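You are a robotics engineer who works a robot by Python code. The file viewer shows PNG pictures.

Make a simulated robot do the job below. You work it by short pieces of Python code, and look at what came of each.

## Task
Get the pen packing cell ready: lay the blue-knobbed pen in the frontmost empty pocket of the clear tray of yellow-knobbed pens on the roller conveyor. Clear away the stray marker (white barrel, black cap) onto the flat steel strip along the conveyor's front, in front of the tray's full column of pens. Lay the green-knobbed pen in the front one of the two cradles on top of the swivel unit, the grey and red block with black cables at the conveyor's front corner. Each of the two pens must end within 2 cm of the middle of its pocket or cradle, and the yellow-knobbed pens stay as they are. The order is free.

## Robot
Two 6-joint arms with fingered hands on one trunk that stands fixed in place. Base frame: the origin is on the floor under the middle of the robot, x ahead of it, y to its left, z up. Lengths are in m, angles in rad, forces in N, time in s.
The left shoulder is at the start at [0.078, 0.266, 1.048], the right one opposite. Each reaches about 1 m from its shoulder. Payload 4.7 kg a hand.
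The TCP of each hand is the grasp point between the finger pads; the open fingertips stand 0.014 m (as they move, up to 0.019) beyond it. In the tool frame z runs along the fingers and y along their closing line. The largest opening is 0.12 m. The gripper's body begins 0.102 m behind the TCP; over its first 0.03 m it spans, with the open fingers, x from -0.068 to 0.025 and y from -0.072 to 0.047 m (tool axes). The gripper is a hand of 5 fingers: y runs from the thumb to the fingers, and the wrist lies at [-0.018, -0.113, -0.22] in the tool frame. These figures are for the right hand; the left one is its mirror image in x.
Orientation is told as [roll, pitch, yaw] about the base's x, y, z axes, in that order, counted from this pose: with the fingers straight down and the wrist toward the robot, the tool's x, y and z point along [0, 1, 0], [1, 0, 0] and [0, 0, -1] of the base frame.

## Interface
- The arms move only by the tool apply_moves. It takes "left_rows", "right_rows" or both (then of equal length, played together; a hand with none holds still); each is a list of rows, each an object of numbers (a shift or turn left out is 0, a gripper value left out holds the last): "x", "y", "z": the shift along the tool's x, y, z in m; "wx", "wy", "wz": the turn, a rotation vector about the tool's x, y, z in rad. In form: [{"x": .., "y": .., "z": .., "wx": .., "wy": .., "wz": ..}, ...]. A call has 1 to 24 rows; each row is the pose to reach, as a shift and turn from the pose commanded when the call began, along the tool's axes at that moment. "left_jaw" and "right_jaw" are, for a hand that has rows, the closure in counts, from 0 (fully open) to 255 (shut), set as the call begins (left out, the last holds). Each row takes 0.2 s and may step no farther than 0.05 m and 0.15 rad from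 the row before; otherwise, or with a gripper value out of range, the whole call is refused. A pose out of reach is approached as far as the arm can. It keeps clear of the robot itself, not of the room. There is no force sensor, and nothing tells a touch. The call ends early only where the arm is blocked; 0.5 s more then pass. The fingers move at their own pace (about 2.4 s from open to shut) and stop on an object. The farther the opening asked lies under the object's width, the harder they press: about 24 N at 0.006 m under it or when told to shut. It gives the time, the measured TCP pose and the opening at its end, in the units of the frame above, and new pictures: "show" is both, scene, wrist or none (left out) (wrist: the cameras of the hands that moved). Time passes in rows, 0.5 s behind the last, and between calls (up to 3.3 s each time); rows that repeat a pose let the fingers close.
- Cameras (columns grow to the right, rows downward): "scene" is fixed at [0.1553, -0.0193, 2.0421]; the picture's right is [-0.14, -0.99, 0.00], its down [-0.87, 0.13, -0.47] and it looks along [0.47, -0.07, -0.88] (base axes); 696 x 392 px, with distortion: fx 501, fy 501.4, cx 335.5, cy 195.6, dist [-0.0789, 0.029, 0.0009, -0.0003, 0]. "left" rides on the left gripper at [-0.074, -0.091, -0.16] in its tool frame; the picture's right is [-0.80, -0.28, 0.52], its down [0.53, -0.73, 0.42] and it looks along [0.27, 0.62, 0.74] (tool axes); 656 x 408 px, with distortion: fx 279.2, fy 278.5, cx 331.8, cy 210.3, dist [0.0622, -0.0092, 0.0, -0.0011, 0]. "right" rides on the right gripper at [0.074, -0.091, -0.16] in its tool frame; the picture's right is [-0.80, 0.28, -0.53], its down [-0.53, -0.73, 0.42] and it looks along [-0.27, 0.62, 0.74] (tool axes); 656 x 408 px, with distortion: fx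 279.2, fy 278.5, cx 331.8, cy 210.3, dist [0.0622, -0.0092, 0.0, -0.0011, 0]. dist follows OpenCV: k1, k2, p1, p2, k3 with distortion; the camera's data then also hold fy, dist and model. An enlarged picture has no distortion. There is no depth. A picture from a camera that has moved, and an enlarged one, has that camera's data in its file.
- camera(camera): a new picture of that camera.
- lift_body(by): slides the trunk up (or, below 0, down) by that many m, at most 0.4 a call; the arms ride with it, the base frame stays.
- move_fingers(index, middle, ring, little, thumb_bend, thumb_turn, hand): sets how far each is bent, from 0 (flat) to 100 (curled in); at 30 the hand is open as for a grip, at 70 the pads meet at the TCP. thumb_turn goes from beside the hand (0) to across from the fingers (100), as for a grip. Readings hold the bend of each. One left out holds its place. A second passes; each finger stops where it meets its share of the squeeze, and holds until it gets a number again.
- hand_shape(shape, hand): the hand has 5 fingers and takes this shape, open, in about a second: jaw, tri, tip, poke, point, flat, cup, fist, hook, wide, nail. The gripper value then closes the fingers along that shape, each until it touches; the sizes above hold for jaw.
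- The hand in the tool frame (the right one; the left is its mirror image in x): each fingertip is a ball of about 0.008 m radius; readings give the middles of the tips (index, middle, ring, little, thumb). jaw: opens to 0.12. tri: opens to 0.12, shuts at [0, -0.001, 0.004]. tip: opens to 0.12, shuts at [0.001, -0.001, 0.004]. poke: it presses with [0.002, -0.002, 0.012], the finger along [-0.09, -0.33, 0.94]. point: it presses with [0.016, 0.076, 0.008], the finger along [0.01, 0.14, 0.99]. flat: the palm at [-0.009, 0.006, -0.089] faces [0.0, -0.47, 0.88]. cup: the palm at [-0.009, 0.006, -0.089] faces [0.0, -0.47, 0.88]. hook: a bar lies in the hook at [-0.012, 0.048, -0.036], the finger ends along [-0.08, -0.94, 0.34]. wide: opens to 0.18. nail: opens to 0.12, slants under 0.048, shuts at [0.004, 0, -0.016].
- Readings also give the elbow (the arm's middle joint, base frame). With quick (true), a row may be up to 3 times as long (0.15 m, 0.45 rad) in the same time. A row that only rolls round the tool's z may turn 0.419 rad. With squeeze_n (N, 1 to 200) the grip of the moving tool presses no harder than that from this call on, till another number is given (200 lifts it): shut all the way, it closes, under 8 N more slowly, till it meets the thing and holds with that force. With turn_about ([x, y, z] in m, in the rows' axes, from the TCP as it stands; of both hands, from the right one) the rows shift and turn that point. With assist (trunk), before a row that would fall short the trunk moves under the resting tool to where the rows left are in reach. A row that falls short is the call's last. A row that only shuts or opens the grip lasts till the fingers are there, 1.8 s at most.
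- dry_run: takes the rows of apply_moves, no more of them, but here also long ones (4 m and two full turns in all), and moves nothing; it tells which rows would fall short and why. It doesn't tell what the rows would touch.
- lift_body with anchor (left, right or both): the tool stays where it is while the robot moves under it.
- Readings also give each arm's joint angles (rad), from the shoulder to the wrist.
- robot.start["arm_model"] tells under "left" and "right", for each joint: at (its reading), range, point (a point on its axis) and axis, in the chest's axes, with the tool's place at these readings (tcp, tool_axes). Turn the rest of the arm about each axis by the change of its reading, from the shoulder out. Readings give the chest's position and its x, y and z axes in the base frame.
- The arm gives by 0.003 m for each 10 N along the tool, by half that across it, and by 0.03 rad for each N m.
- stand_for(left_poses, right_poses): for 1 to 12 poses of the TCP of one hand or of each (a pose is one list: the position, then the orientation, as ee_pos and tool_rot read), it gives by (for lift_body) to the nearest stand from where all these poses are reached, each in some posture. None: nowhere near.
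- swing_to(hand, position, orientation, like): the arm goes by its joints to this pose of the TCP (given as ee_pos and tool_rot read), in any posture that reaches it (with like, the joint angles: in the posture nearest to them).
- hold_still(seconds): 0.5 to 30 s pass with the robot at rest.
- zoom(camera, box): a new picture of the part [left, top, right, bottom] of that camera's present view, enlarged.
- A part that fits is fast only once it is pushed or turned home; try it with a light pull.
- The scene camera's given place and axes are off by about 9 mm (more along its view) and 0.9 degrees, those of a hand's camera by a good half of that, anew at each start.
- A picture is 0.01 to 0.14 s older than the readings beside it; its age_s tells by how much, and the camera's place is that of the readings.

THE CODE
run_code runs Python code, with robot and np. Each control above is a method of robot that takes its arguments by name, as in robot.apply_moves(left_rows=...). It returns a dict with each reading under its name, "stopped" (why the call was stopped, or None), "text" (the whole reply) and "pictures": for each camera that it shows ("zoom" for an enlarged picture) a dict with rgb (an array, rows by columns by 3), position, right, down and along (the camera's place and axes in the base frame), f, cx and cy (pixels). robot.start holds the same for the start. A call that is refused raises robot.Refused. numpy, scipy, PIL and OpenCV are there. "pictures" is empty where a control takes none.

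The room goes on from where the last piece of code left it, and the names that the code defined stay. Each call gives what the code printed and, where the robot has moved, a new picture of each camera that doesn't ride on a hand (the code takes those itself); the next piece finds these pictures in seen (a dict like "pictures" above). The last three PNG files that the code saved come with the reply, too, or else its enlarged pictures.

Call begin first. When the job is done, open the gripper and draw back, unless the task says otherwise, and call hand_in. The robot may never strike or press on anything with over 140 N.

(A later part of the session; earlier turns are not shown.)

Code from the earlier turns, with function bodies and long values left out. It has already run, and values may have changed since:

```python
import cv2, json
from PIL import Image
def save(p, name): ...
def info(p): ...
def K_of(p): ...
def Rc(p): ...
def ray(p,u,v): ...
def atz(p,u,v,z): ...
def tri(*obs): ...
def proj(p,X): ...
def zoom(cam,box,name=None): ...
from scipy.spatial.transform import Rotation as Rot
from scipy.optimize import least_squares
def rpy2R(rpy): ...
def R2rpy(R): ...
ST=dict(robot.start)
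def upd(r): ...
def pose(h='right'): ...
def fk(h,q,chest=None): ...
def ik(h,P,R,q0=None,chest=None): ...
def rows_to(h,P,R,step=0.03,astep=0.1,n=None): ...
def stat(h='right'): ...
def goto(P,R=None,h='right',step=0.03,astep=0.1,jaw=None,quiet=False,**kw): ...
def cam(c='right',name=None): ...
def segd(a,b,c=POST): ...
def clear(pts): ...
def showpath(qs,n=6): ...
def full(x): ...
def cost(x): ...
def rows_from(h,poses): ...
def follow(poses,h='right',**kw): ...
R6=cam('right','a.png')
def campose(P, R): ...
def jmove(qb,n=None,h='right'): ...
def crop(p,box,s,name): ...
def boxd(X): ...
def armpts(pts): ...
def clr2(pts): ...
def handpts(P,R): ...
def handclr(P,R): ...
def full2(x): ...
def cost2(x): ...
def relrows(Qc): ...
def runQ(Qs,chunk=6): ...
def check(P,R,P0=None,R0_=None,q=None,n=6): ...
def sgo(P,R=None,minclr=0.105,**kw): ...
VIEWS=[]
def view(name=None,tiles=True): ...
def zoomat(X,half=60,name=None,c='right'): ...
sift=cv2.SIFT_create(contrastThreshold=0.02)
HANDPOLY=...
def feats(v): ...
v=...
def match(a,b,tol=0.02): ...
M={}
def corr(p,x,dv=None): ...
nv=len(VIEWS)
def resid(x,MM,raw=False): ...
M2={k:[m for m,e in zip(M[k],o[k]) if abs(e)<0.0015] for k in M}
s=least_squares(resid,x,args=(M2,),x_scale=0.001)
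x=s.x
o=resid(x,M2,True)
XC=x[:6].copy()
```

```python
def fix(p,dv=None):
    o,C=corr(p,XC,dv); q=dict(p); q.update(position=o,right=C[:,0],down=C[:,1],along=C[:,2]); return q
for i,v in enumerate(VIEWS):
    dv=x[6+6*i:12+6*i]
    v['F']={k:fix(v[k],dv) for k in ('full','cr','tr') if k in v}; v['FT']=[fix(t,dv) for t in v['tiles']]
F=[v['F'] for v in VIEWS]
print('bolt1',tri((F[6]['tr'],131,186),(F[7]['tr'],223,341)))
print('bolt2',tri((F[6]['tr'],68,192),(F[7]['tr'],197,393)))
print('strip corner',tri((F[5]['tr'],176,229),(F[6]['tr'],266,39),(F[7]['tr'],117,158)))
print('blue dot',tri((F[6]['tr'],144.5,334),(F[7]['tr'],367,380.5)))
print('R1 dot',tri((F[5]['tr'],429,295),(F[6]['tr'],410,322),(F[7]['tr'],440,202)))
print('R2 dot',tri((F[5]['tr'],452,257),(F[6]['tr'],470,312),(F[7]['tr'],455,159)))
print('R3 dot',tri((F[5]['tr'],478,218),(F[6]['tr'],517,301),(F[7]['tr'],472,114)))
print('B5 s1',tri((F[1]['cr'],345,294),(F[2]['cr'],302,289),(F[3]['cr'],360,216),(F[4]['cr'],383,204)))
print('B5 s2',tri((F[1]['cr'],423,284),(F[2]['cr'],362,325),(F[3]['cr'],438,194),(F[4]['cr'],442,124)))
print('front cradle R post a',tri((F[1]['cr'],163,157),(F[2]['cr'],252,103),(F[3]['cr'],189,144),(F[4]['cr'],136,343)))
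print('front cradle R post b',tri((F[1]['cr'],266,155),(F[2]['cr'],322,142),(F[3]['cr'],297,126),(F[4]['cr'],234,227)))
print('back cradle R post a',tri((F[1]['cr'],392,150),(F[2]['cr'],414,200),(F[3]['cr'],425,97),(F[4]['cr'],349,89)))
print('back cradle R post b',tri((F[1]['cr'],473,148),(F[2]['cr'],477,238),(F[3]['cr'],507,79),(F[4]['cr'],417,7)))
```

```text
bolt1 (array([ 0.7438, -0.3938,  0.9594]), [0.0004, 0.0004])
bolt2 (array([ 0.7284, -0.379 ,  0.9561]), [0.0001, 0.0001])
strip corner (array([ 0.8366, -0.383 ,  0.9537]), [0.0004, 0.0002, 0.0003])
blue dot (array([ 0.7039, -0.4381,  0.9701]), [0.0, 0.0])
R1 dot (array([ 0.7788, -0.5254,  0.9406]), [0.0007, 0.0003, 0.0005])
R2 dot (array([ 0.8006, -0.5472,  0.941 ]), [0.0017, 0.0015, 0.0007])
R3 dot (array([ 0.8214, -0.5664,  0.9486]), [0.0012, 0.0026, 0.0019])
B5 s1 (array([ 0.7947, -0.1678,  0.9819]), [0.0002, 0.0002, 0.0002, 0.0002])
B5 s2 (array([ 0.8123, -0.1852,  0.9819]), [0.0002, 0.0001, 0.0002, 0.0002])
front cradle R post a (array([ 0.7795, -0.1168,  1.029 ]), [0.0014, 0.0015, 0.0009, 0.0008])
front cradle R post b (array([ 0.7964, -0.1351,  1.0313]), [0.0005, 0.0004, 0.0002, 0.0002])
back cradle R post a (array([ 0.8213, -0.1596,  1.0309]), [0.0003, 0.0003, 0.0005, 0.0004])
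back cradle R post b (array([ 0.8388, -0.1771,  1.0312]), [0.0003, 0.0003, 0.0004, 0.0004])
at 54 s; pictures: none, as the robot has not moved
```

```python
TH=-np.pi/4
eT=np.array([np.cos(TH),np.sin(TH),0]); eS=np.array([np.sin(TH),-np.cos(TH),0]); eZ=np.array([0,0,1.])
def W3(s,t,z): return s*eS+t*eT+z*eZ
def STZ(X): X=np.array(X); return np.array([X@eS,X@eT,X[...,2]]).T
def ortho(ps,s0,s1,t0,t1,z,res=0.0004,grid=0.02,name=None):
    if isinstance(ps,dict): ps=[ps]
    ss=np.arange(s0,s1,res); tt=np.arange(t1,t0,-res); S,T=np.meshgrid(ss,tt)
    X=S[...,None]*eS+T[...,None]*eT+z*eZ
    out=np.zeros(S.shape+(3,),np.uint8)
    for p in ps:
        Xc=(X-p['position'])@Rc(p); xn=Xc[...,0]/Xc[...,2]; yn=Xc[...,1]/Xc[...,2]
        if p.get('dist') is not None:
            k1,k2,p1,p2,k3=p['dist']; r2=xn**2+yn**2; k=1+k1*r2+k2*r2**2
            xn,yn=xn*k+2*p1*xn*yn+p2*(r2+2*xn**2), yn*k+p1*(r2+2*yn**2)+2*p2*xn*yn
        u=(xn*p['f']+p['cx']).astype(np.float32); v_=(yn*p.get('fy',p['f'])+p['cy']).astype(np.float32)
        H,W_=p['rgb'].shape[:2]; m=(u>=0)&(u<=W_-1)&(v_>=0)&(v_<=H-1)&(Xc[...,2]>0)
        im=cv2.remap(np.ascontiguousarray(p['rgb']),u,v_,cv2.INTER_CUBIC); out[m]=im[m]
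    if grid:
        ov=out.copy()
        for s_ in np.arange(np.ceil(s0/grid)*grid,s1,grid):
            c=int(round((s_-s0)/res)); cv2.line(ov,(c,0),(c,out.shape[0]),(0,255,255),1)
        for t_ in np.arange(np.ceil(t0/grid)*grid,t1,grid):
            r=int(round((t1-t_)/res)); cv2.line(ov,(0,r),(out.shape[1],r),(0,255,255),1)
        out=cv2.addWeighted(out,0.7,ov,0.3,0)
        for s_ in np.arange(np.ceil(s0/grid)*grid,s1,grid):
            cv2.putText(out,'%.2f'%s_,(int((s_-s0)/res)+1,10),0,0.35,(255,0,0),1)
        for t_ in np.arange(np.ceil(t0/grid)*grid,t1,grid):
            cv2.putText(out,'%.2f'%t_,(0,int((t1-t_)/res)-2),0,0.35,(255,0,0),1)
    if name: Image.fromarray(out).save(name)
    return out
ortho([F[6]['full']]+VIEWS[6]['FT']+[F[6]['tr']],-0.40,0.0,0.76,1.06,0.933,name='a.png')
ortho([F[7]['full']]+VIEWS[7]['FT']+[F[7]['tr']],-0.40,0.0,0.76,1.06,0.933,name='b.png')
ortho([fix(R6)],-0.26,0.2,0.72,0.92,0.962,res=0.0005,name='c.png');
```

```text
at 54 s; pictures: a.png, b.png, c.png
```

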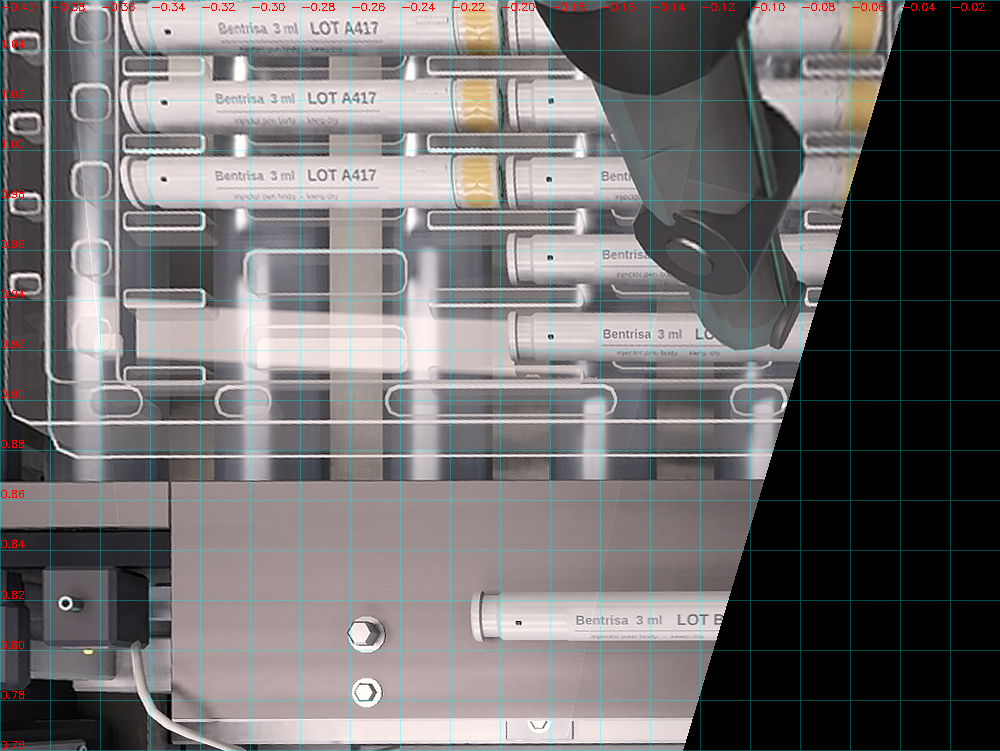

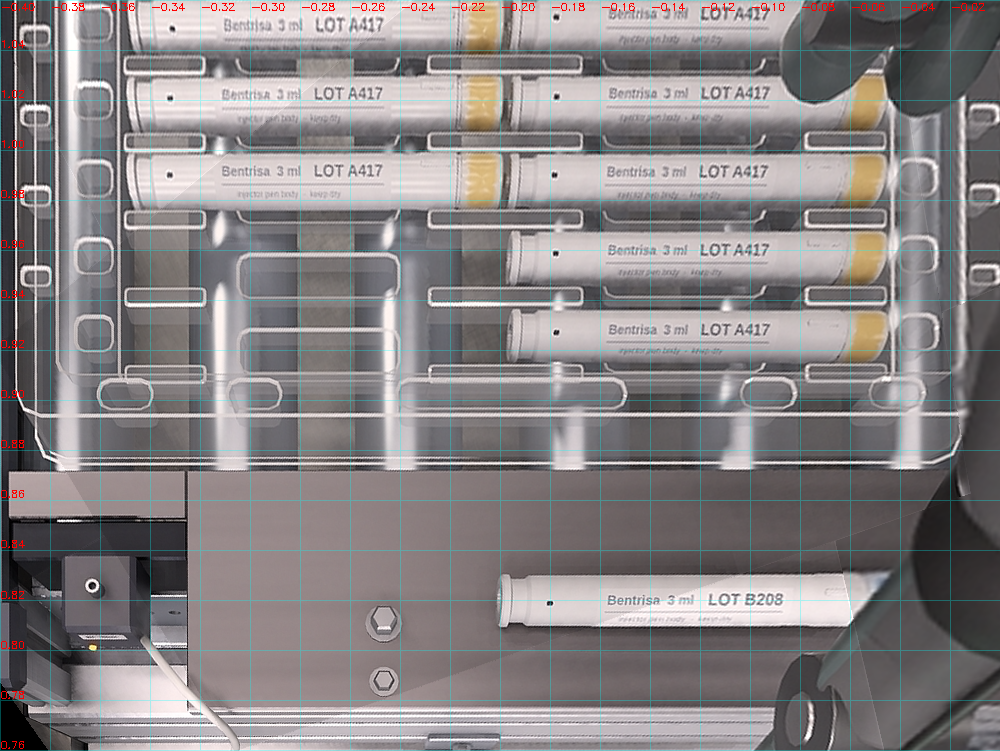

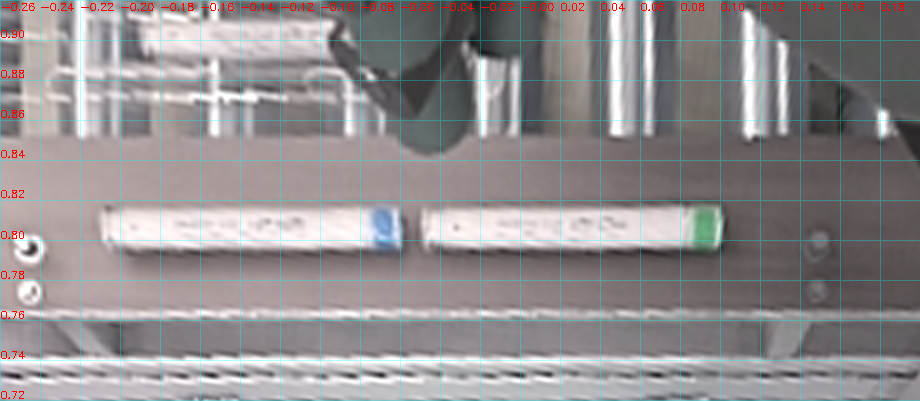

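```python
def setjaw(j,n=1,**kw):
    return upd(robot.apply_moves(right_rows=[{}]*n,right_jaw=int(j),**kw))
def fing(): print(ST['right_shape'],'w',ST['right_gripper_width'],'bend',ST['right_bend'],'tips',np.round(ST['right_fingertips'],4).tolist())
upd(robot.hand_shape(shape='tri',hand='right')); fing()
for j in [130,170,190,215]:
    setjaw(j,3); print(j,end=' '); fing()
cam('right','a.png'); zoom('right',[240,170,440,330],'b.png')
upd(robot.hand_shape(shape='nail',hand='right')); fing()
for j in [130,170,190,215]:
    setjaw(j,3); print(j,end=' '); fing()
zoom('right',[240,170,440,330],'c.png');
```

```text
tri w 0.1185 bend [31.0, 30.0, 93.0, 93.0, 31.0, 97.0] tips [[0.0101, 0.0674, 0.0043], [-0.0096, 0.0676, 0.005], [-0.0293, -0.0088, -0.0628], [-0.0426, -0.0118, -0.0682], [0.0001, -0.0689, 0.0025]]
130 tri w 0.0576 bend [50.0, 51.0, 95.0, 96.0, 51.0, 100.0] tips [[0.0093, 0.0381, 0.0047], [-0.0096, 0.0382, 0.0048], [-0.0298, -0.0084, -0.066], [-0.043, -0.0104, -0.0727], [-0.0001, -0.039, 0.0036]]
170 tri w 0.0382 bend [57.0, 57.0, 95.0, 96.0, 58.0, 100.0] tips [[0.0098, 0.0277, 0.0055], [-0.0108, 0.0277, 0.0048], [-0.0293, -0.0086, -0.0652], [-0.043, -0.0104, -0.0727], [0.0001, -0.0294, 0.0036]]
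190 tri w 0.0311 bend [60.0, 60.0, 95.0, 96.0, 59.0, 100.0] tips [[0.0099, 0.023, 0.006], [-0.0101, 0.023, 0.0053], [-0.0301, -0.0093, -0.0661], [-0.0448, -0.0102, -0.0732], [0.0, -0.0248, 0.0022]]
215 tri w 0.0175 bend [63.0, 64.0, 95.0, 96.0, 64.0, 100.0] tips [[0.0109, 0.0173, 0.0054], [-0.0111, 0.0182, 0.0041], [-0.0295, -0.0075, -0.0653], [-0.0429, -0.0096, -0.0729], [-0.0005, -0.0203, 0.0041]]
nail w 0.112 bend [31.0, 91.0, 95.0, 96.0, 34.0, 98.0] tips [[0.001, 0.0659, 0.004], [-0.0109, -0.0056, -0.0516], [-0.0295, -0.0075, -0.0653], [-0.0429, -0.0096, -0.0729], [0.0, -0.0681, 0.0032]]
130 nail w 0.0587 bend [55.0, 93.0, 95.0, 96.0, 41.0, 100.0] tips [[-0.0005, 0.0372, -0.0058], [-0.0112, -0.0053, -0.0558], [-0.029, -0.0081, -0.0663], [-0.044, -0.0108, -0.0723], [0.0001, -0.0385, -0.0069]]
170 nail w 0.0395 bend [68.0, 93.0, 95.0, 96.0, 48.0, 100.0] tips [[0.0013, 0.028, -0.0153], [-0.0112, -0.0053, -0.0558], [-0.029, -0.0081, -0.0663], [-0.0429, -0.0101, -0.0727], [0.0026, -0.0312, -0.0167]]
190 nail w 0.0302 bend [71.0, 93.0, 95.0, 96.0, 48.0, 100.0] tips [[0.0027, 0.0241, -0.0153], [-0.0112, -0.0053, -0.0558], [-0.0303, -0.0087, -0.0664], [-0.0429, -0.0101, -0.0727], [0.0029, -0.0256, -0.017]]
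215 nail w 0.0199 bend [72.0, 93.0, 95.0, 96.0, 48.0, 100.0] tips [[0.0032, 0.0189, -0.0148], [-0.0096, -0.0047, -0.0563], [-0.0303, -0.0087, -0.0664], [-0.0429, -0.0103, -0.074], [0.003, -0.0193, -0.0165]]
at 68 s; pictures: scene, a.png, b.png, c.png
```

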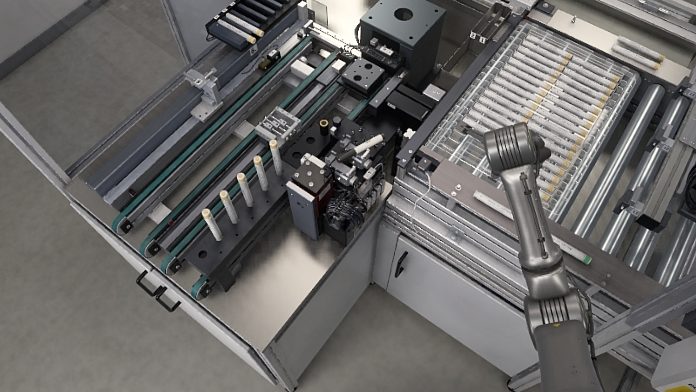

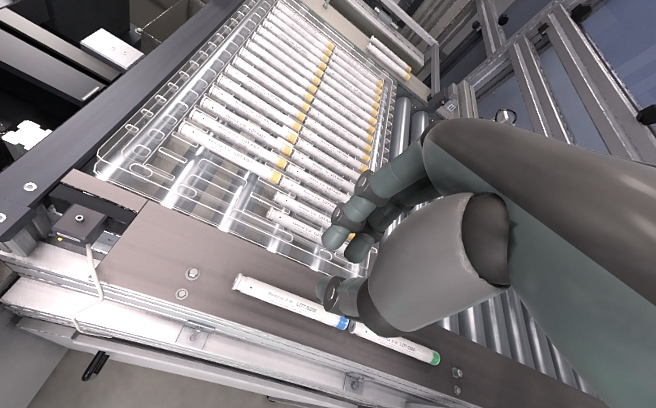

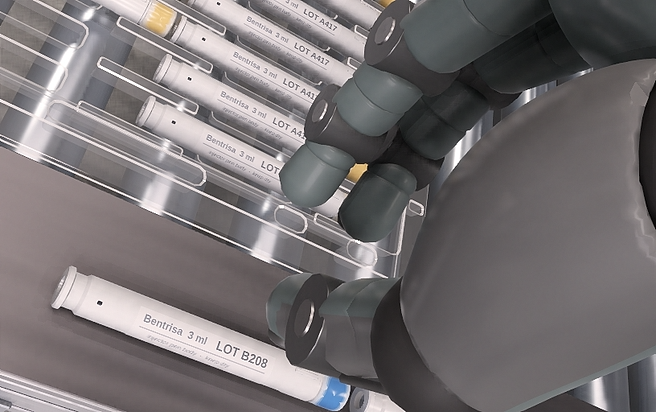

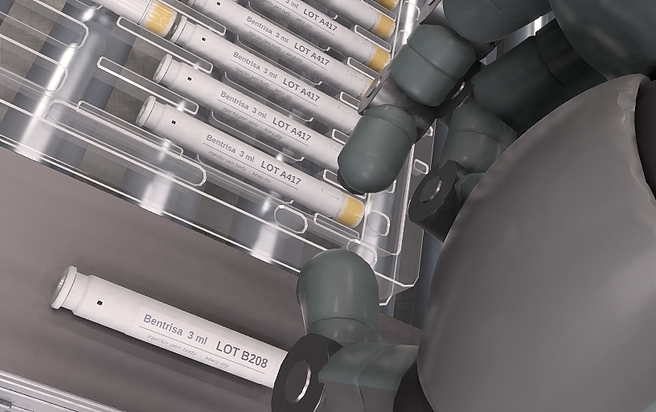

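```python
upd(robot.hand_shape(shape='tri',hand='right')); setjaw(215,3)
def shot(boxes=((0,0,328,204),(0,204,328,408),(164,50,492,254),(164,204,492,408))):
    return [fix(cam('right'))]+[fix(zoom('right',list(b))) for b in boxes]
A1=shot()
ortho(A1,-0.26,0.14,0.75,0.87,0.9625,name='a.png')
# rim heights: compare two views at candidate z
ims=[]
for z in [0.933,0.940,0.946]:
    a=ortho([F[6]['tr']],-0.39,-0.15,0.865,0.965,z,grid=0); b=ortho([F[7]['tr']],-0.39,-0.15,0.865,0.965,z,grid=0)
    ims.append(np.dstack([a.mean(2),b.mean(2),b.mean(2)]).astype(np.uint8))
Image.fromarray(np.vstack(ims)).resize((900,1125)).save('b.png')
```

```text
at 72 s; pictures: scene, a.png, b.png
```

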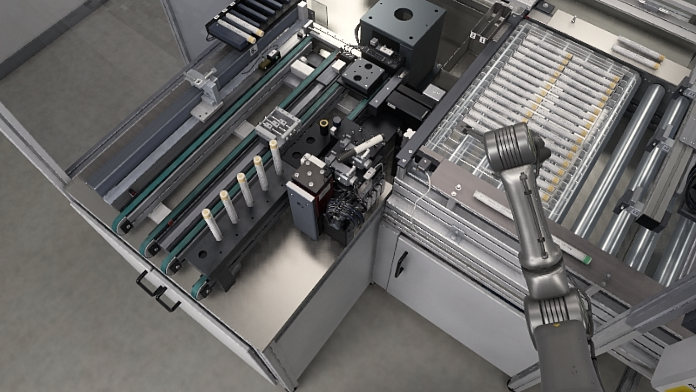

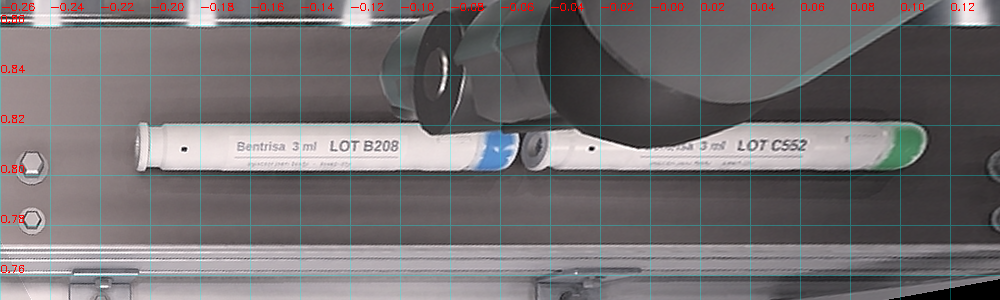

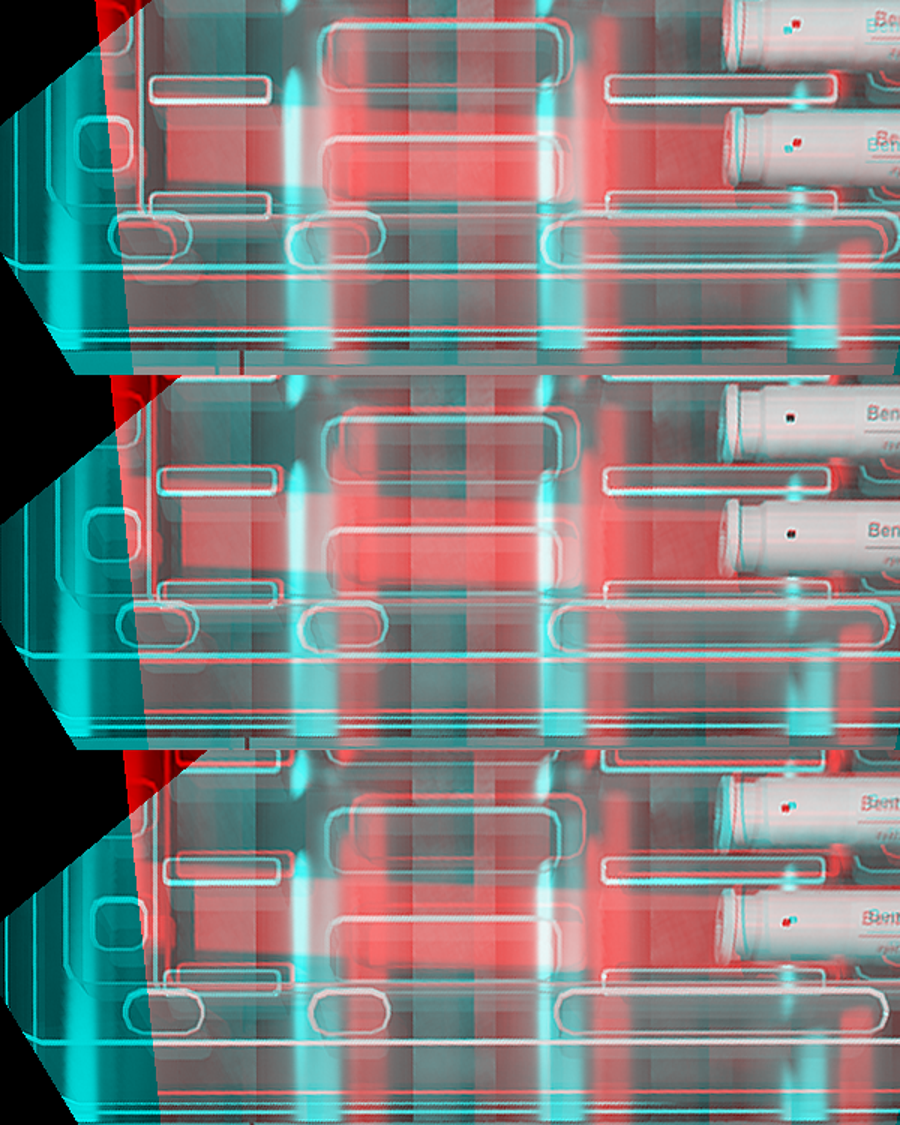

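```python
def tipsW():
    P,R=pose(); return P+np.array(ST['right_fingertips'])@R.T
def drawtips(p,name,extra=None):
    im=np.ascontiguousarray(p['rgb']).copy()
    for X in tipsW()[[0,1,4]]:
        uv=proj(p,X)[0]; d=(X-p['position'])@p['along']
        cv2.circle(im,tuple(int(round(a)) for a in uv),int(0.008/d*p['f']),(255,0,0),1)
    if extra is not None:
        for X in extra:
            uv=proj(p,X)[0]; cv2.drawMarker(im,tuple(int(round(a)) for a in uv),(0,255,0),cv2.MARKER_CROSS,10,1)
    Image.fromarray(im).save(name)
drawtips(fix(zoom('right',[280,205,400,320])),'a.png')
RC=rpy2R([0,0,TH])
setjaw(160,2)
sgo(W3(-0.1295,0.8125,1.03),RC); fing()
A2=shot(); save(A2[0],'b.png')
ortho(A2,-0.26,0.14,0.75,0.87,0.9625,name='c.png');
```

```text
t 74.1 pos [ 0.6675 -0.4834  1.0295] rot [-0.001 -0.002 -0.789] w 0.044 elbow [ 0.275 -0.459  1.118] q [ 0.41  0.5   0.    1.7   0.03 -1.66  0.83] chest [ 0.005 -0.     1.447] stopped None
tri w 0.044 bend [55.0, 55.0, 95.0, 96.0, 56.0, 100.0] tips [[0.0102, 0.0314, 0.0054], [-0.0113, 0.0315, 0.0053], [-0.0303, -0.0087, -0.0664], [-0.0442, -0.0097, -0.0727], [-0.0001, -0.0318, 0.0028]]
at 74 s; pictures: scene, a.png, b.png, c.png
```

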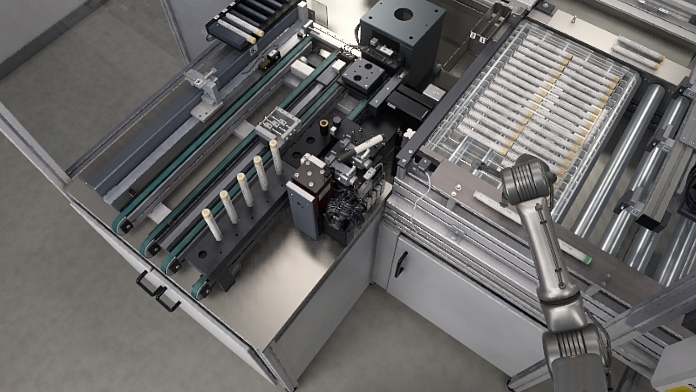

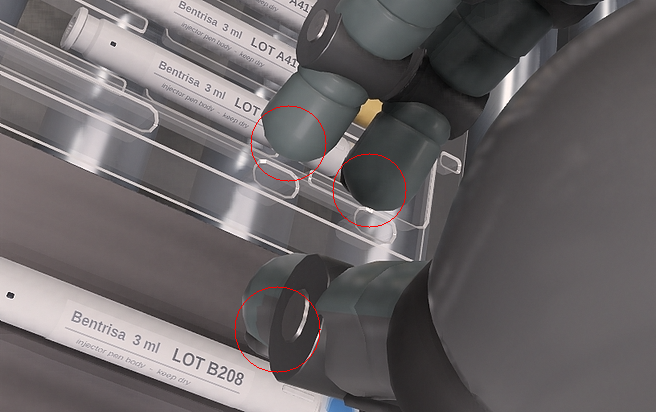

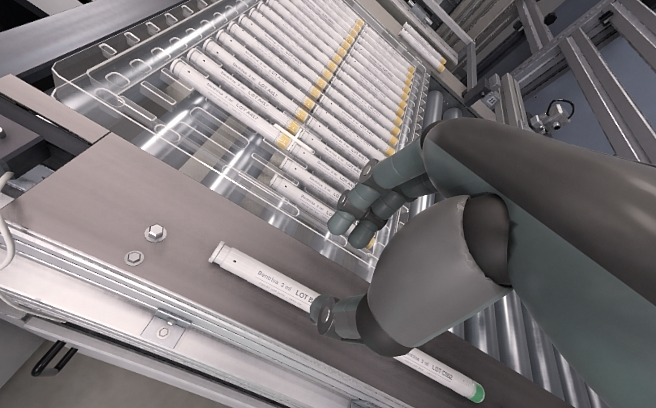

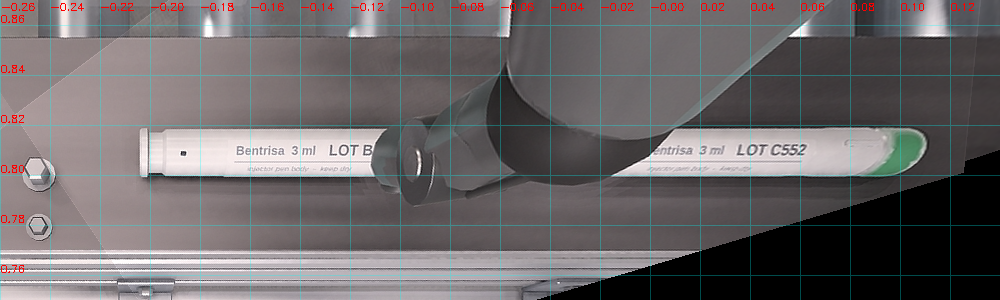

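```python
def tiltR(lean_back=0,lean_left=0,yaw=TH):
    # lean_back: hand's top leans toward +t; lean_left: top leans toward -s
    return Rot.from_rotvec(-eS*lean_back).as_matrix()@Rot.from_rotvec(-eT*lean_left).as_matrix()@rpy2R([0,0,yaw])
print('top dir',STZ(-tiltR(0.3,0)[:,2]),STZ(-tiltR(0,0.3)[:,2]))
v=view()
cands=[(W3(-0.2,0.86,1.05),tiltR(0.3,0)),(W3(-0.2,0.88,1.05),tiltR(-0.45,0)),(W3(-0.2,0.86,1.06),tiltR(0,0.45)),(W3(-0.27,0.88,1.06),tiltR(0,-0.4)),(W3(-0.27,0.88,1.06),tiltR(-0.3,0.0,0.0)),(W3(-0.25,0.86,1.05),tiltR(0,0))]
for P,R in cands:
    c=check(P,R); print(c['q'].round(2),c['clr'].round(3),round(c['err'],4),round(c['lim'],2))
```

```text
top dir [0.     0.2955 0.9553] [-0.2955  0.      0.9553]
[ 0.73  0.52  0.    1.18  0.25 -1.68  0.75] [0.204 0.204] 0.0 0.31
[ 0.46  0.32  0.    1.54 -0.49 -1.25  0.88] [0.219 0.21 ] 0.0 0.41
[ 0.77  0.31  0.    1.16 -0.44 -1.72  0.54] [0.222 0.222] 0.0 0.27
[ 0.59  0.48  0.    1.37  0.21 -1.27  1.  ] [0.207 0.202] 0.0 0.4
[ 0.58  0.44  0.    1.4   0.2  -1.13  0.04] [0.214 0.208] 0.0 0.44
[ 0.69  0.37  0.    1.31 -0.1  -1.55  0.8 ] [0.217 0.214] 0.0 0.36
at 74 s; pictures: 167_zoom.png, 168_zoom.png, 169_zoom.png
```

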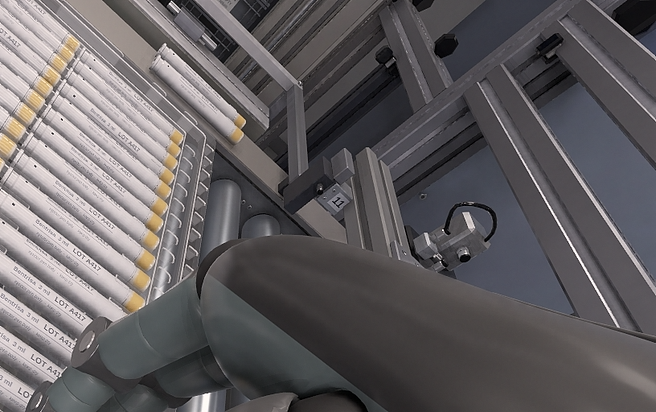

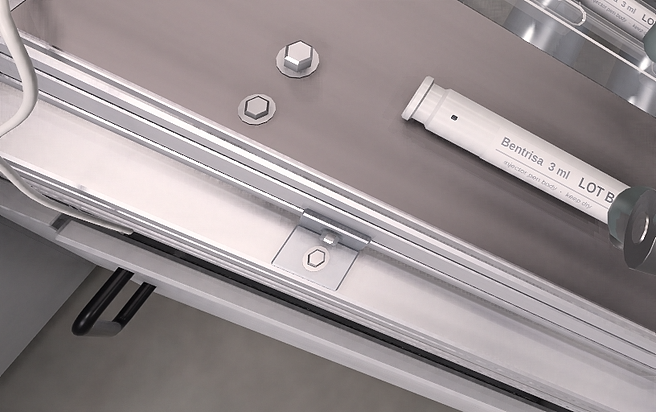

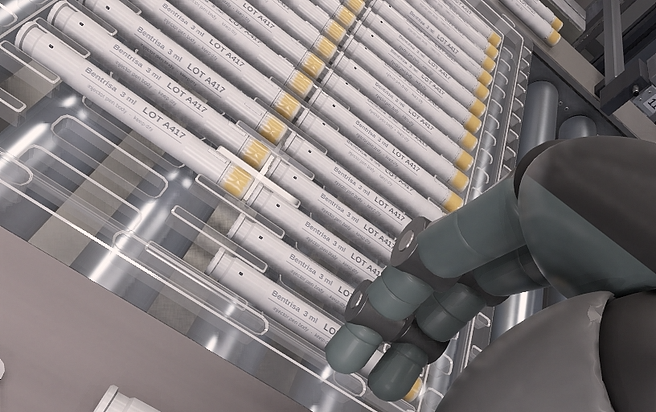

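```python
for P,R in cands:
    sgo(P,R,quiet=True); v=view()
stat()
for v in VIEWS:
    if 'd' not in v: feats(v)
nv=len(VIEWS)
for i in range(nv):
    for j in range(i+1,nv):
        if (i,j) not in M: M[i,j]=match(VIEWS[i],VIEWS[j])
print({k:len(m) for k,m in M.items() if k[1]>=8 and len(m)>30})
x=np.r_[XC,np.zeros(6*nv)]
for fs in [3,1]:
    s=least_squares(resid,x,args=(M,),loss='cauchy',f_scale=fs,x_scale=0.001,max_nfev=15); x=s.x
o=resid(x,M,True); M2={k:[m for m,e in zip(M[k],o[k]) if abs(e)<0.0015] for k in M}
s=least_squares(resid,x,args=(M2,),x_scale=0.001); x=s.x
print(x[:6]); print(x[6:].reshape(-1,6)); o=resid(x,M2,True); print(sum(len(m) for m in M2.values()),np.std(np.concatenate(list(o.values()))))
print(np.sqrt(np.diag(np.linalg.inv(s.jac.T@s.jac)))[:6])
save(VIEWS[-1]['full'],'a.png')
```

```text
t 86.7 pos [ 0.7849 -0.4318  1.0487] rot [ 0.002 -0.002 -0.784] w 0.0439 elbow [ 0.376 -0.388  1.163] q [ 0.68  0.38  0.    1.32 -0.1  -1.55  0.8 ] chest [0.005 0.001 1.446] stopped None
{(0, 10): 45, (0, 12): 104, (0, 13): 200, (0, 14): 41, (1, 12): 83, (1, 13): 123, (1, 14): 56, (3, 8): 44, (3, 12): 44, (3, 13): 67, (3, 14): 45, (4, 8): 37, (4, 9): 42, (4, 10): 62, (4, 11): 45, (4, 12): 122, (4, 13): 39, (4, 14): 128, (5, 8): 160, (5, 9): 637, (5, 10): 200, (5, 11): 225, (5, 12): 571, (5, 13): 124, (5, 14): 371, (6, 8): 82, (6, 9): 153, (6, 10): 82, (6, 11): 96, (6, 12): 221, (6, 13): 157, (6, 14): 96, (7, 8): 563, (7, 9): 569, (7, 10): 315, (7, 11): 464, (7, 12): 610, (7, 13): 227, (7, 14): 536, (8, 9): 283, (8, 10): 407, (8, 11): 398, (8, 12): 198, (8, 13): 162, (8, 14): 361, (9, 10): 148, (9, 11): 201, (9, 12): 252, (9, 13): 112, (9, 14): 263, (10, 11): 309, (10, 12): 217, (10, 13): 200, (10, 14): 206, (11, 12): 98, (11, 13): 96, (11, 14): 383, (12, 13):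 132, (12, 14): 291, (13, 14): 85}
[-0.0043 -0.0089  0.0024 -0.0025  0.0014  0.0011]
[[ 0.0013  0.0012 -0.0002  0.0002  0.0007 -0.0005]
 [-0.0003 -0.0012 -0.0007 -0.0001  0.0001 -0.    ]
 [-0.0002 -0.0004  0.0006  0.0005 -0.0006  0.0002]
 [-0.0012  0.0001  0.0006  0.0002  0.0005 -0.0003]
 [ 0.0007  0.0004 -0.0006  0.0004 -0.0003 -0.0001]
 [ 0.0022 -0.0022  0.0005  0.0001  0.     -0.0002]
 [ 0.0021 -0.0018 -0.0019 -0.001   0.0001  0.0005]
 [ 0.002   0.0004  0.0007 -0.0009  0.0001 -0.0004]
 [ 0.0014  0.0001  0.002   0.0003 -0.0005  0.0008]
 [-0.0038  0.0044 -0.0017  0.0011  0.0002  0.0003]
 [-0.0002 -0.0015  0.0006  0.0003 -0.0009  0.0002]
 [-0.003   0.0032  0.0006 -0.0005  0.0007 -0.0006]
 [ 0.0006 -0.0037  0.0008 -0.0001 -0.0008 -0.0001]
 [-0.0013  0.0002 -0.0012  0.0005 -0.0002  0.0006]
 [ 0.0016  0.0004  0.0008 -0.0008  0.0009 -0.0002]]
10100 0.0005908641741994186
[0.0003 0.0003 0.0004 0.0002 0.0002 0.0002]
at 87 s; pictures: scene, a.png
```

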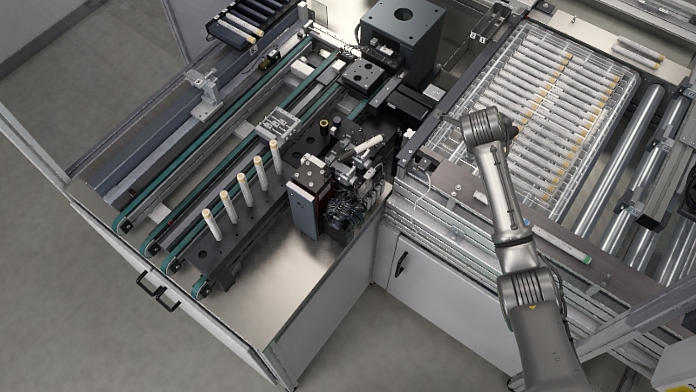

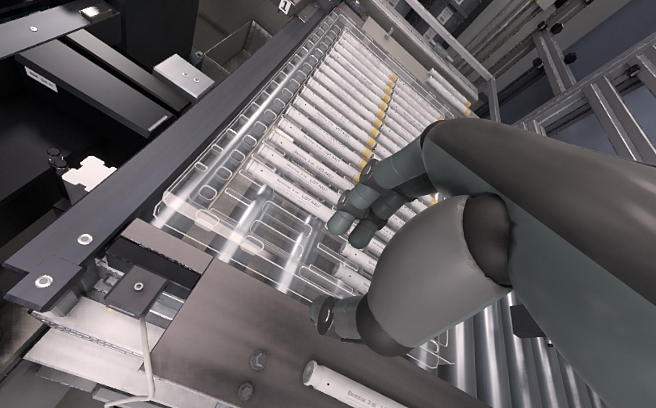

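```python
XC=x[:6].copy()
for i,v in enumerate(VIEWS):
    dv=x[6+6*i:12+6*i]
    v['F']={k:fix(v[k],dv) for k in ('full','cr','tr') if k in v}; v['FT']=[fix(t,dv) for t in v['tiles']]
F=[v['F'] for v in VIEWS]
def T3(n,*o):
    X,e=tri(*o); print(n,STZ(X).round(4),e); return X
T3('bolt2',(F[6]['tr'],68,192),(F[7]['tr'],197,393),(VIEWS[8]['FT'][2],256,106))
T3('strip corner',(F[5]['tr'],176,229),(F[6]['tr'],266,39),(F[7]['tr'],117,158))
T3('blue dot',(F[6]['tr'],144.5,334),(F[7]['tr'],367,380.5),(VIEWS[8]['FT'][2],454.5,118))
T3('R1 dot',(F[5]['tr'],429,295),(F[6]['tr'],410,322),(F[7]['tr'],440,202),(VIEWS[8]['FT'][3],243,272))
T3('front cradle R post b',(F[1]['cr'],266,155),(F[2]['cr'],322,142),(F[3]['cr'],297,126),(F[4]['cr'],234,227))
drawtips(fix(zoom('right',[280,205,420,340])),'a.png')
ortho([F[14]['full']]+VIEWS[14]['FT'],-0.40,-0.12,0.86,1.02,0.933,res=0.0003,grid=0.01,name='b.png')
ortho([F[8]['full']]+VIEWS[8]['FT'],-0.26,0.14,0.75,0.87,0.9615,name='c.png');
```

```text
bolt2 [-0.247   0.7827  0.9515] [0.0, 0.0, 0.0]
strip corner [-0.3212  0.863   0.9483] [0.0004, 0.0002, 0.0003]
blue dot [-0.1873  0.807   0.9658] [0.0002, 0.0001, 0.0003]
R1 dot [-0.1784  0.922   0.9372] [0.0011, 0.0004, 0.0002, 0.001]
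front cradle R post b [-0.4682  0.659   1.0276] [0.0004, 0.0004, 0.0002, 0.0002]
at 87 s; pictures: a.png, b.png, c.png
```

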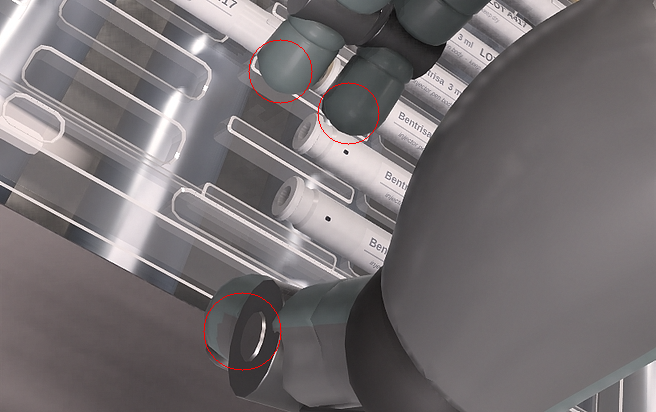

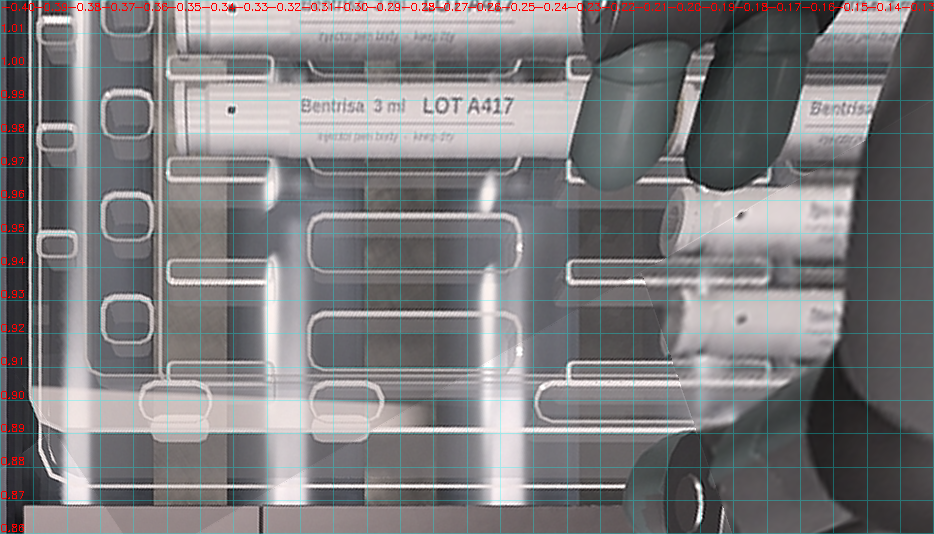

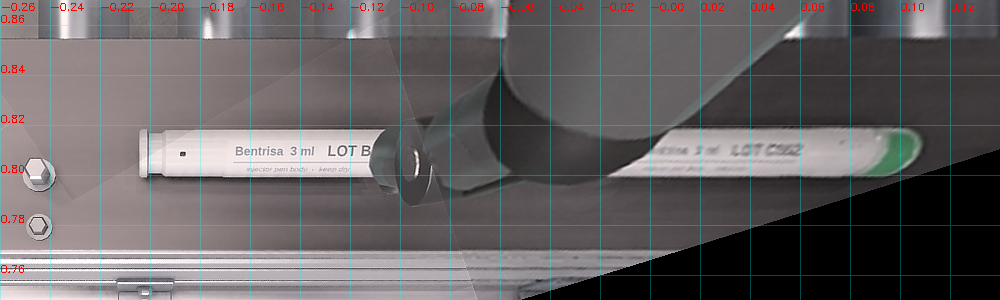

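```python
def stz(): 
    P,R=pose(); print('STZ',STZ(P).round(4),'rot',ST['right_tool_rot'],'w',ST['right_gripper_width'],'tips',STZ(tipsW()[[0,1,4]]).round(4).tolist())
sgo(W3(-0.128,0.8105,1.02),RC,quiet=True)
sgo(W3(-0.128,0.8105,0.98),RC,step=0.015,quiet=True); stz()
sgo(W3(-0.128,0.8105,0.967),RC,step=0.005,quiet=True); stz()
sgo(W3(-0.128,0.8105,0.963),RC,step=0.002,quiet=True); stz()
drawtips(fix(zoom('right',[200,170,440,350])),'a.png')
```

```text
STZ [-0.1306  0.8098  0.979 ] rot [0.001, 0.001, -0.78] w 0.0439 tips [[-0.141, 0.8412, 0.9736], [-0.1195, 0.8414, 0.9737], [-0.1303, 0.778, 0.9762]]
STZ [-0.1275  0.8104  0.9688] rot [-0.002, 0.001, -0.792] w 0.0439 tips [[-0.1375, 0.8419, 0.9633], [-0.116, 0.8418, 0.9635], [-0.1276, 0.7786, 0.966]]
STZ [-0.1271  0.81    0.9616] rot [-0.002, 0.001, -0.792] w 0.0439 tips [[-0.137, 0.8415, 0.9561], [-0.1155, 0.8414, 0.9563], [-0.1272, 0.7782, 0.9588]]
at 91 s; pictures: scene, a.png
```

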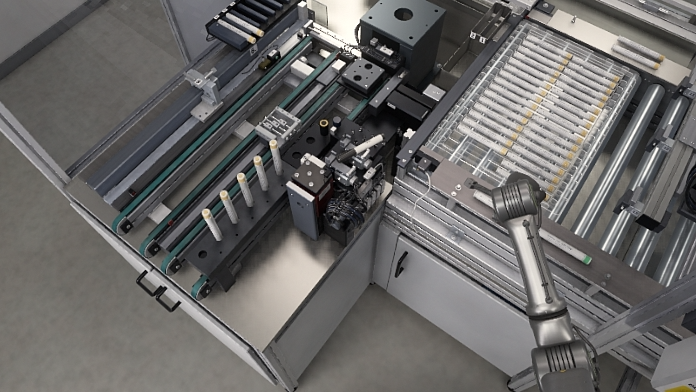

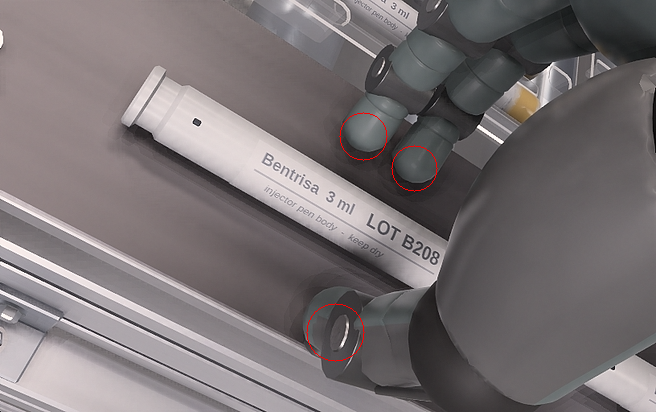

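```python
setjaw(255,4,squeeze_n=10); fing(); stz()
drawtips(fix(zoom('right',[200,170,440,350])),'a.png')
P,R=pose()
sgo(P+[0,0,0.03],RC,step=0.006,quiet=True); fing(); stz()
drawtips(fix(zoom('right',[200,170,440,350])),'b.png'); cam('right','c.png');
```

```text
tri w 0.0119 bend [66.0, 67.0, 100.0, 100.0, 65.0, 100.0] tips [[0.0108, 0.013, 0.0048], [-0.0109, 0.0134, 0.0057], [-0.0285, -0.008, -0.0753], [-0.0424, -0.0082, -0.0821], [-0.0001, -0.018, 0.0046]]
STZ [-0.1272  0.8098  0.9617] rot [0.0, 0.0, -0.792] w 0.0119 tips [[-0.1379, 0.8229, 0.9569], [-0.1162, 0.8232, 0.956], [-0.1272, 0.7918, 0.9571]]
tri w 0.0119 bend [66.0, 67.0, 100.0, 100.0, 65.0, 100.0] tips [[0.0108, 0.013, 0.0048], [-0.0109, 0.0134, 0.0057], [-0.0296, -0.0055, -0.0783], [-0.0439, -0.0068, -0.0842], [-0.0001, -0.018, 0.0046]]
STZ [-0.1273  0.8107  0.9915] rot [-0.001, 0.001, -0.783] w 0.0119 tips [[-0.1382, 0.8237, 0.9867], [-0.1165, 0.8241, 0.9858], [-0.1272, 0.7927, 0.9869]]
at 95 s; pictures: scene, a.png, b.png, c.png
```

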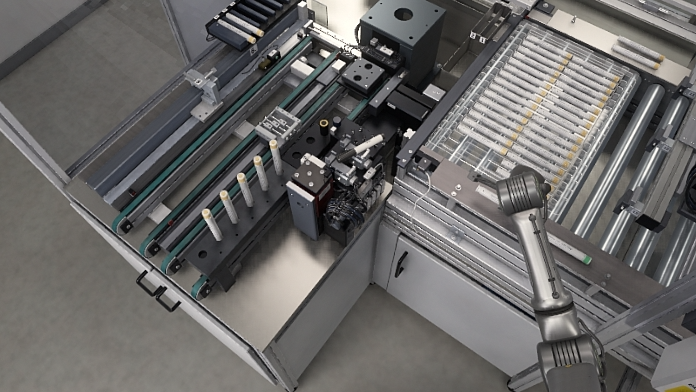

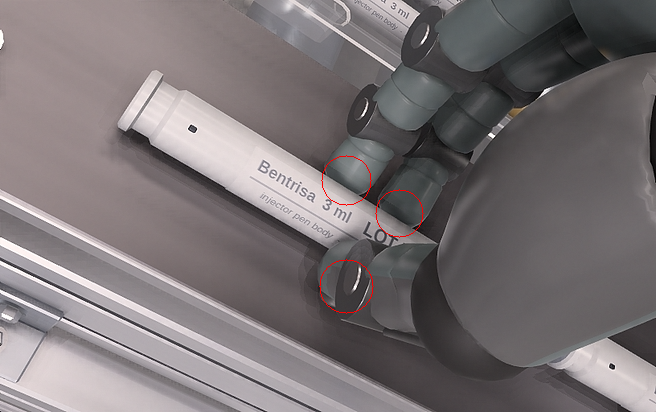

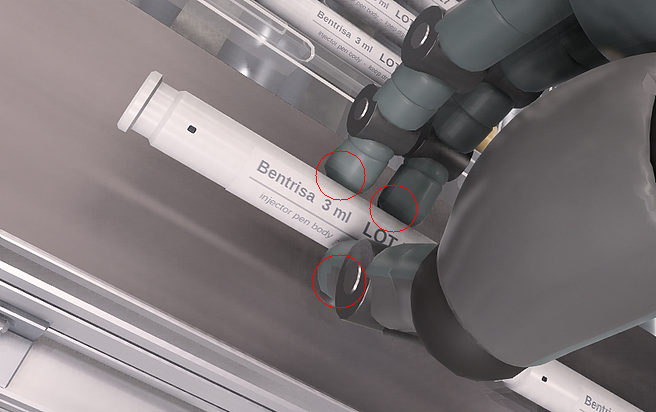

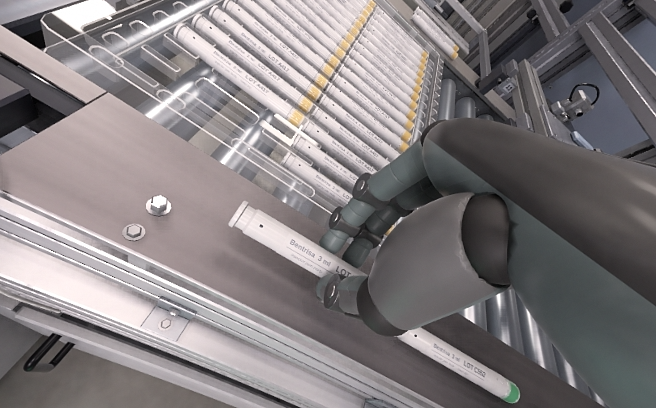

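```python
def toolcam(p):
    # camera dict expressed in the tool frame (exact mount, no pose noise)
    Ct=MOUNT_C; q=dict(p); q.update(position=MOUNT_o,right=Ct[:,0],down=Ct[:,1],along=Ct[:,2]); return q
Cs=[v['R'].T@Rc(v['full']) for v in VIEWS]; os_=[v['R'].T@(v['full']['position']-v['P']) for v in VIEWS]
print(np.mean(os_,0),np.std(os_,0))
C0=Rot.from_matrix(Cs).mean().as_matrix(); print(C0.T, Rot.from_matrix([C0.T@c for c in Cs]).as_rotvec().std(0))
MOUNT_o=np.mean(os_,0)+C0@XC[3:6]; MOUNT_C=C0@Rot.from_rotvec(XC[:3]).as_matrix()
def placecam(p,P,R):
    C=R@MOUNT_C; q=dict(p); q.update(position=P+R@MOUNT_o,right=C[:,0],down=C[:,1],along=C[:,2]); return q
def inhand(zt,name,half=0.09):
    # rectified view in the tool frame: columns = -x_tool (s), rows = y_tool (t)
    ps=[placecam(p,np.zeros(3),RC) for p in [cam('right'),zoom('right',[190,170,400,320]),zoom('right',[330,260,540,400])]]
    return ortho(ps,-half,half,-0.03,0.03,-zt,res=0.0002,grid=0.01,name=name)
inhand(0.0037,'a.png');
```

```text
[ 0.0734 -0.091  -0.1598] [0.001  0.0007 0.0009]
[[-0.8037  0.2791 -0.5256]
 [-0.5321 -0.7324  0.4247]
 [-0.2664  0.621   0.7372]] [0.0009 0.0012 0.0009]
at 95 s; pictures: a.png
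```

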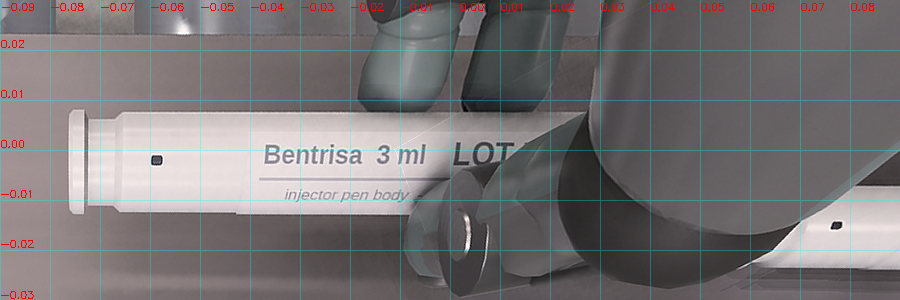

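```python
PEN=np.array([0.001,-0.0025,0.0037])   # pen centre in tool frame
def penpos():
    P,R=pose(); return STZ(P+R@PEN)
def pengo(s,t,z,R,**kw):
    r=sgo(W3(s,t,z)-R@PEN,R,quiet=True,**kw); print('pen',penpos().round(4),'rot err',Rot.from_matrix(pose()[1]@R.T).as_rotvec().round(4),'w',ST['right_gripper_width']); return r
RL=tiltR(0.35,0)
pengo(-0.14,0.82,1.01,RC,step=0.02)
pengo(-0.273,0.9275,0.995,RL,step=0.02,astep=0.06)
pengo(-0.273,0.9275,0.96,RL,step=0.01)
print(np.round(clr2(fk('right',ST['right_joint angles'])[2]),3), ST['right_elbow'])
B1=shot(boxes=((164,50,492,254),(150,150,400,320))); save(B1[-1],'a.png')
ortho(B1,-0.38,-0.16,0.88,1.01,0.9295,res=0.00025,grid=0.01,name='b.png')
inhand(0.0037,'c.png');
```

```text
pen [-0.1403  0.8193  1.0132] rot err [-0.0007 -0.0007  0.0024] w 0.0119
Traceback (most recent call last):
  File "code51", line 9, in <module>
    pengo(-0.273,0.9275,0.995,RL,step=0.02,astep=0.06)
    ~~~~~^^^^^^^^^^^^^^^^^^^^^^^^^^^^^^^^^^^^^^^^^^^^^
  File "code51", line 6, in pengo
    r=sgo(W3(s,t,z)-R@PEN,R,quiet=True,**kw); print('pen',penpos().round(4),'rot err',Rot.from_matrix(pose()[1]@R.T).as_rotvec().round(4),'w',ST['right_gripper_width']); return r
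  File "code34", line 16, in sgo
    raise RuntimeError('unsafe %s'%c)
RuntimeError: unsafe {'q': array([ 1.1402,  0.4564,  0.    ,  0.171 ,  0.1929, -1.0922,  0.6197]), 'clr': array([0.2162, 0.2242]), 'err': np.float64(0.018720690716505572), 'lim': np.float64(0.13609549628191284), 'elbow': array([ 0.4901, -0.3685,  1.3391])}
at 96 s; pictures: scene
```

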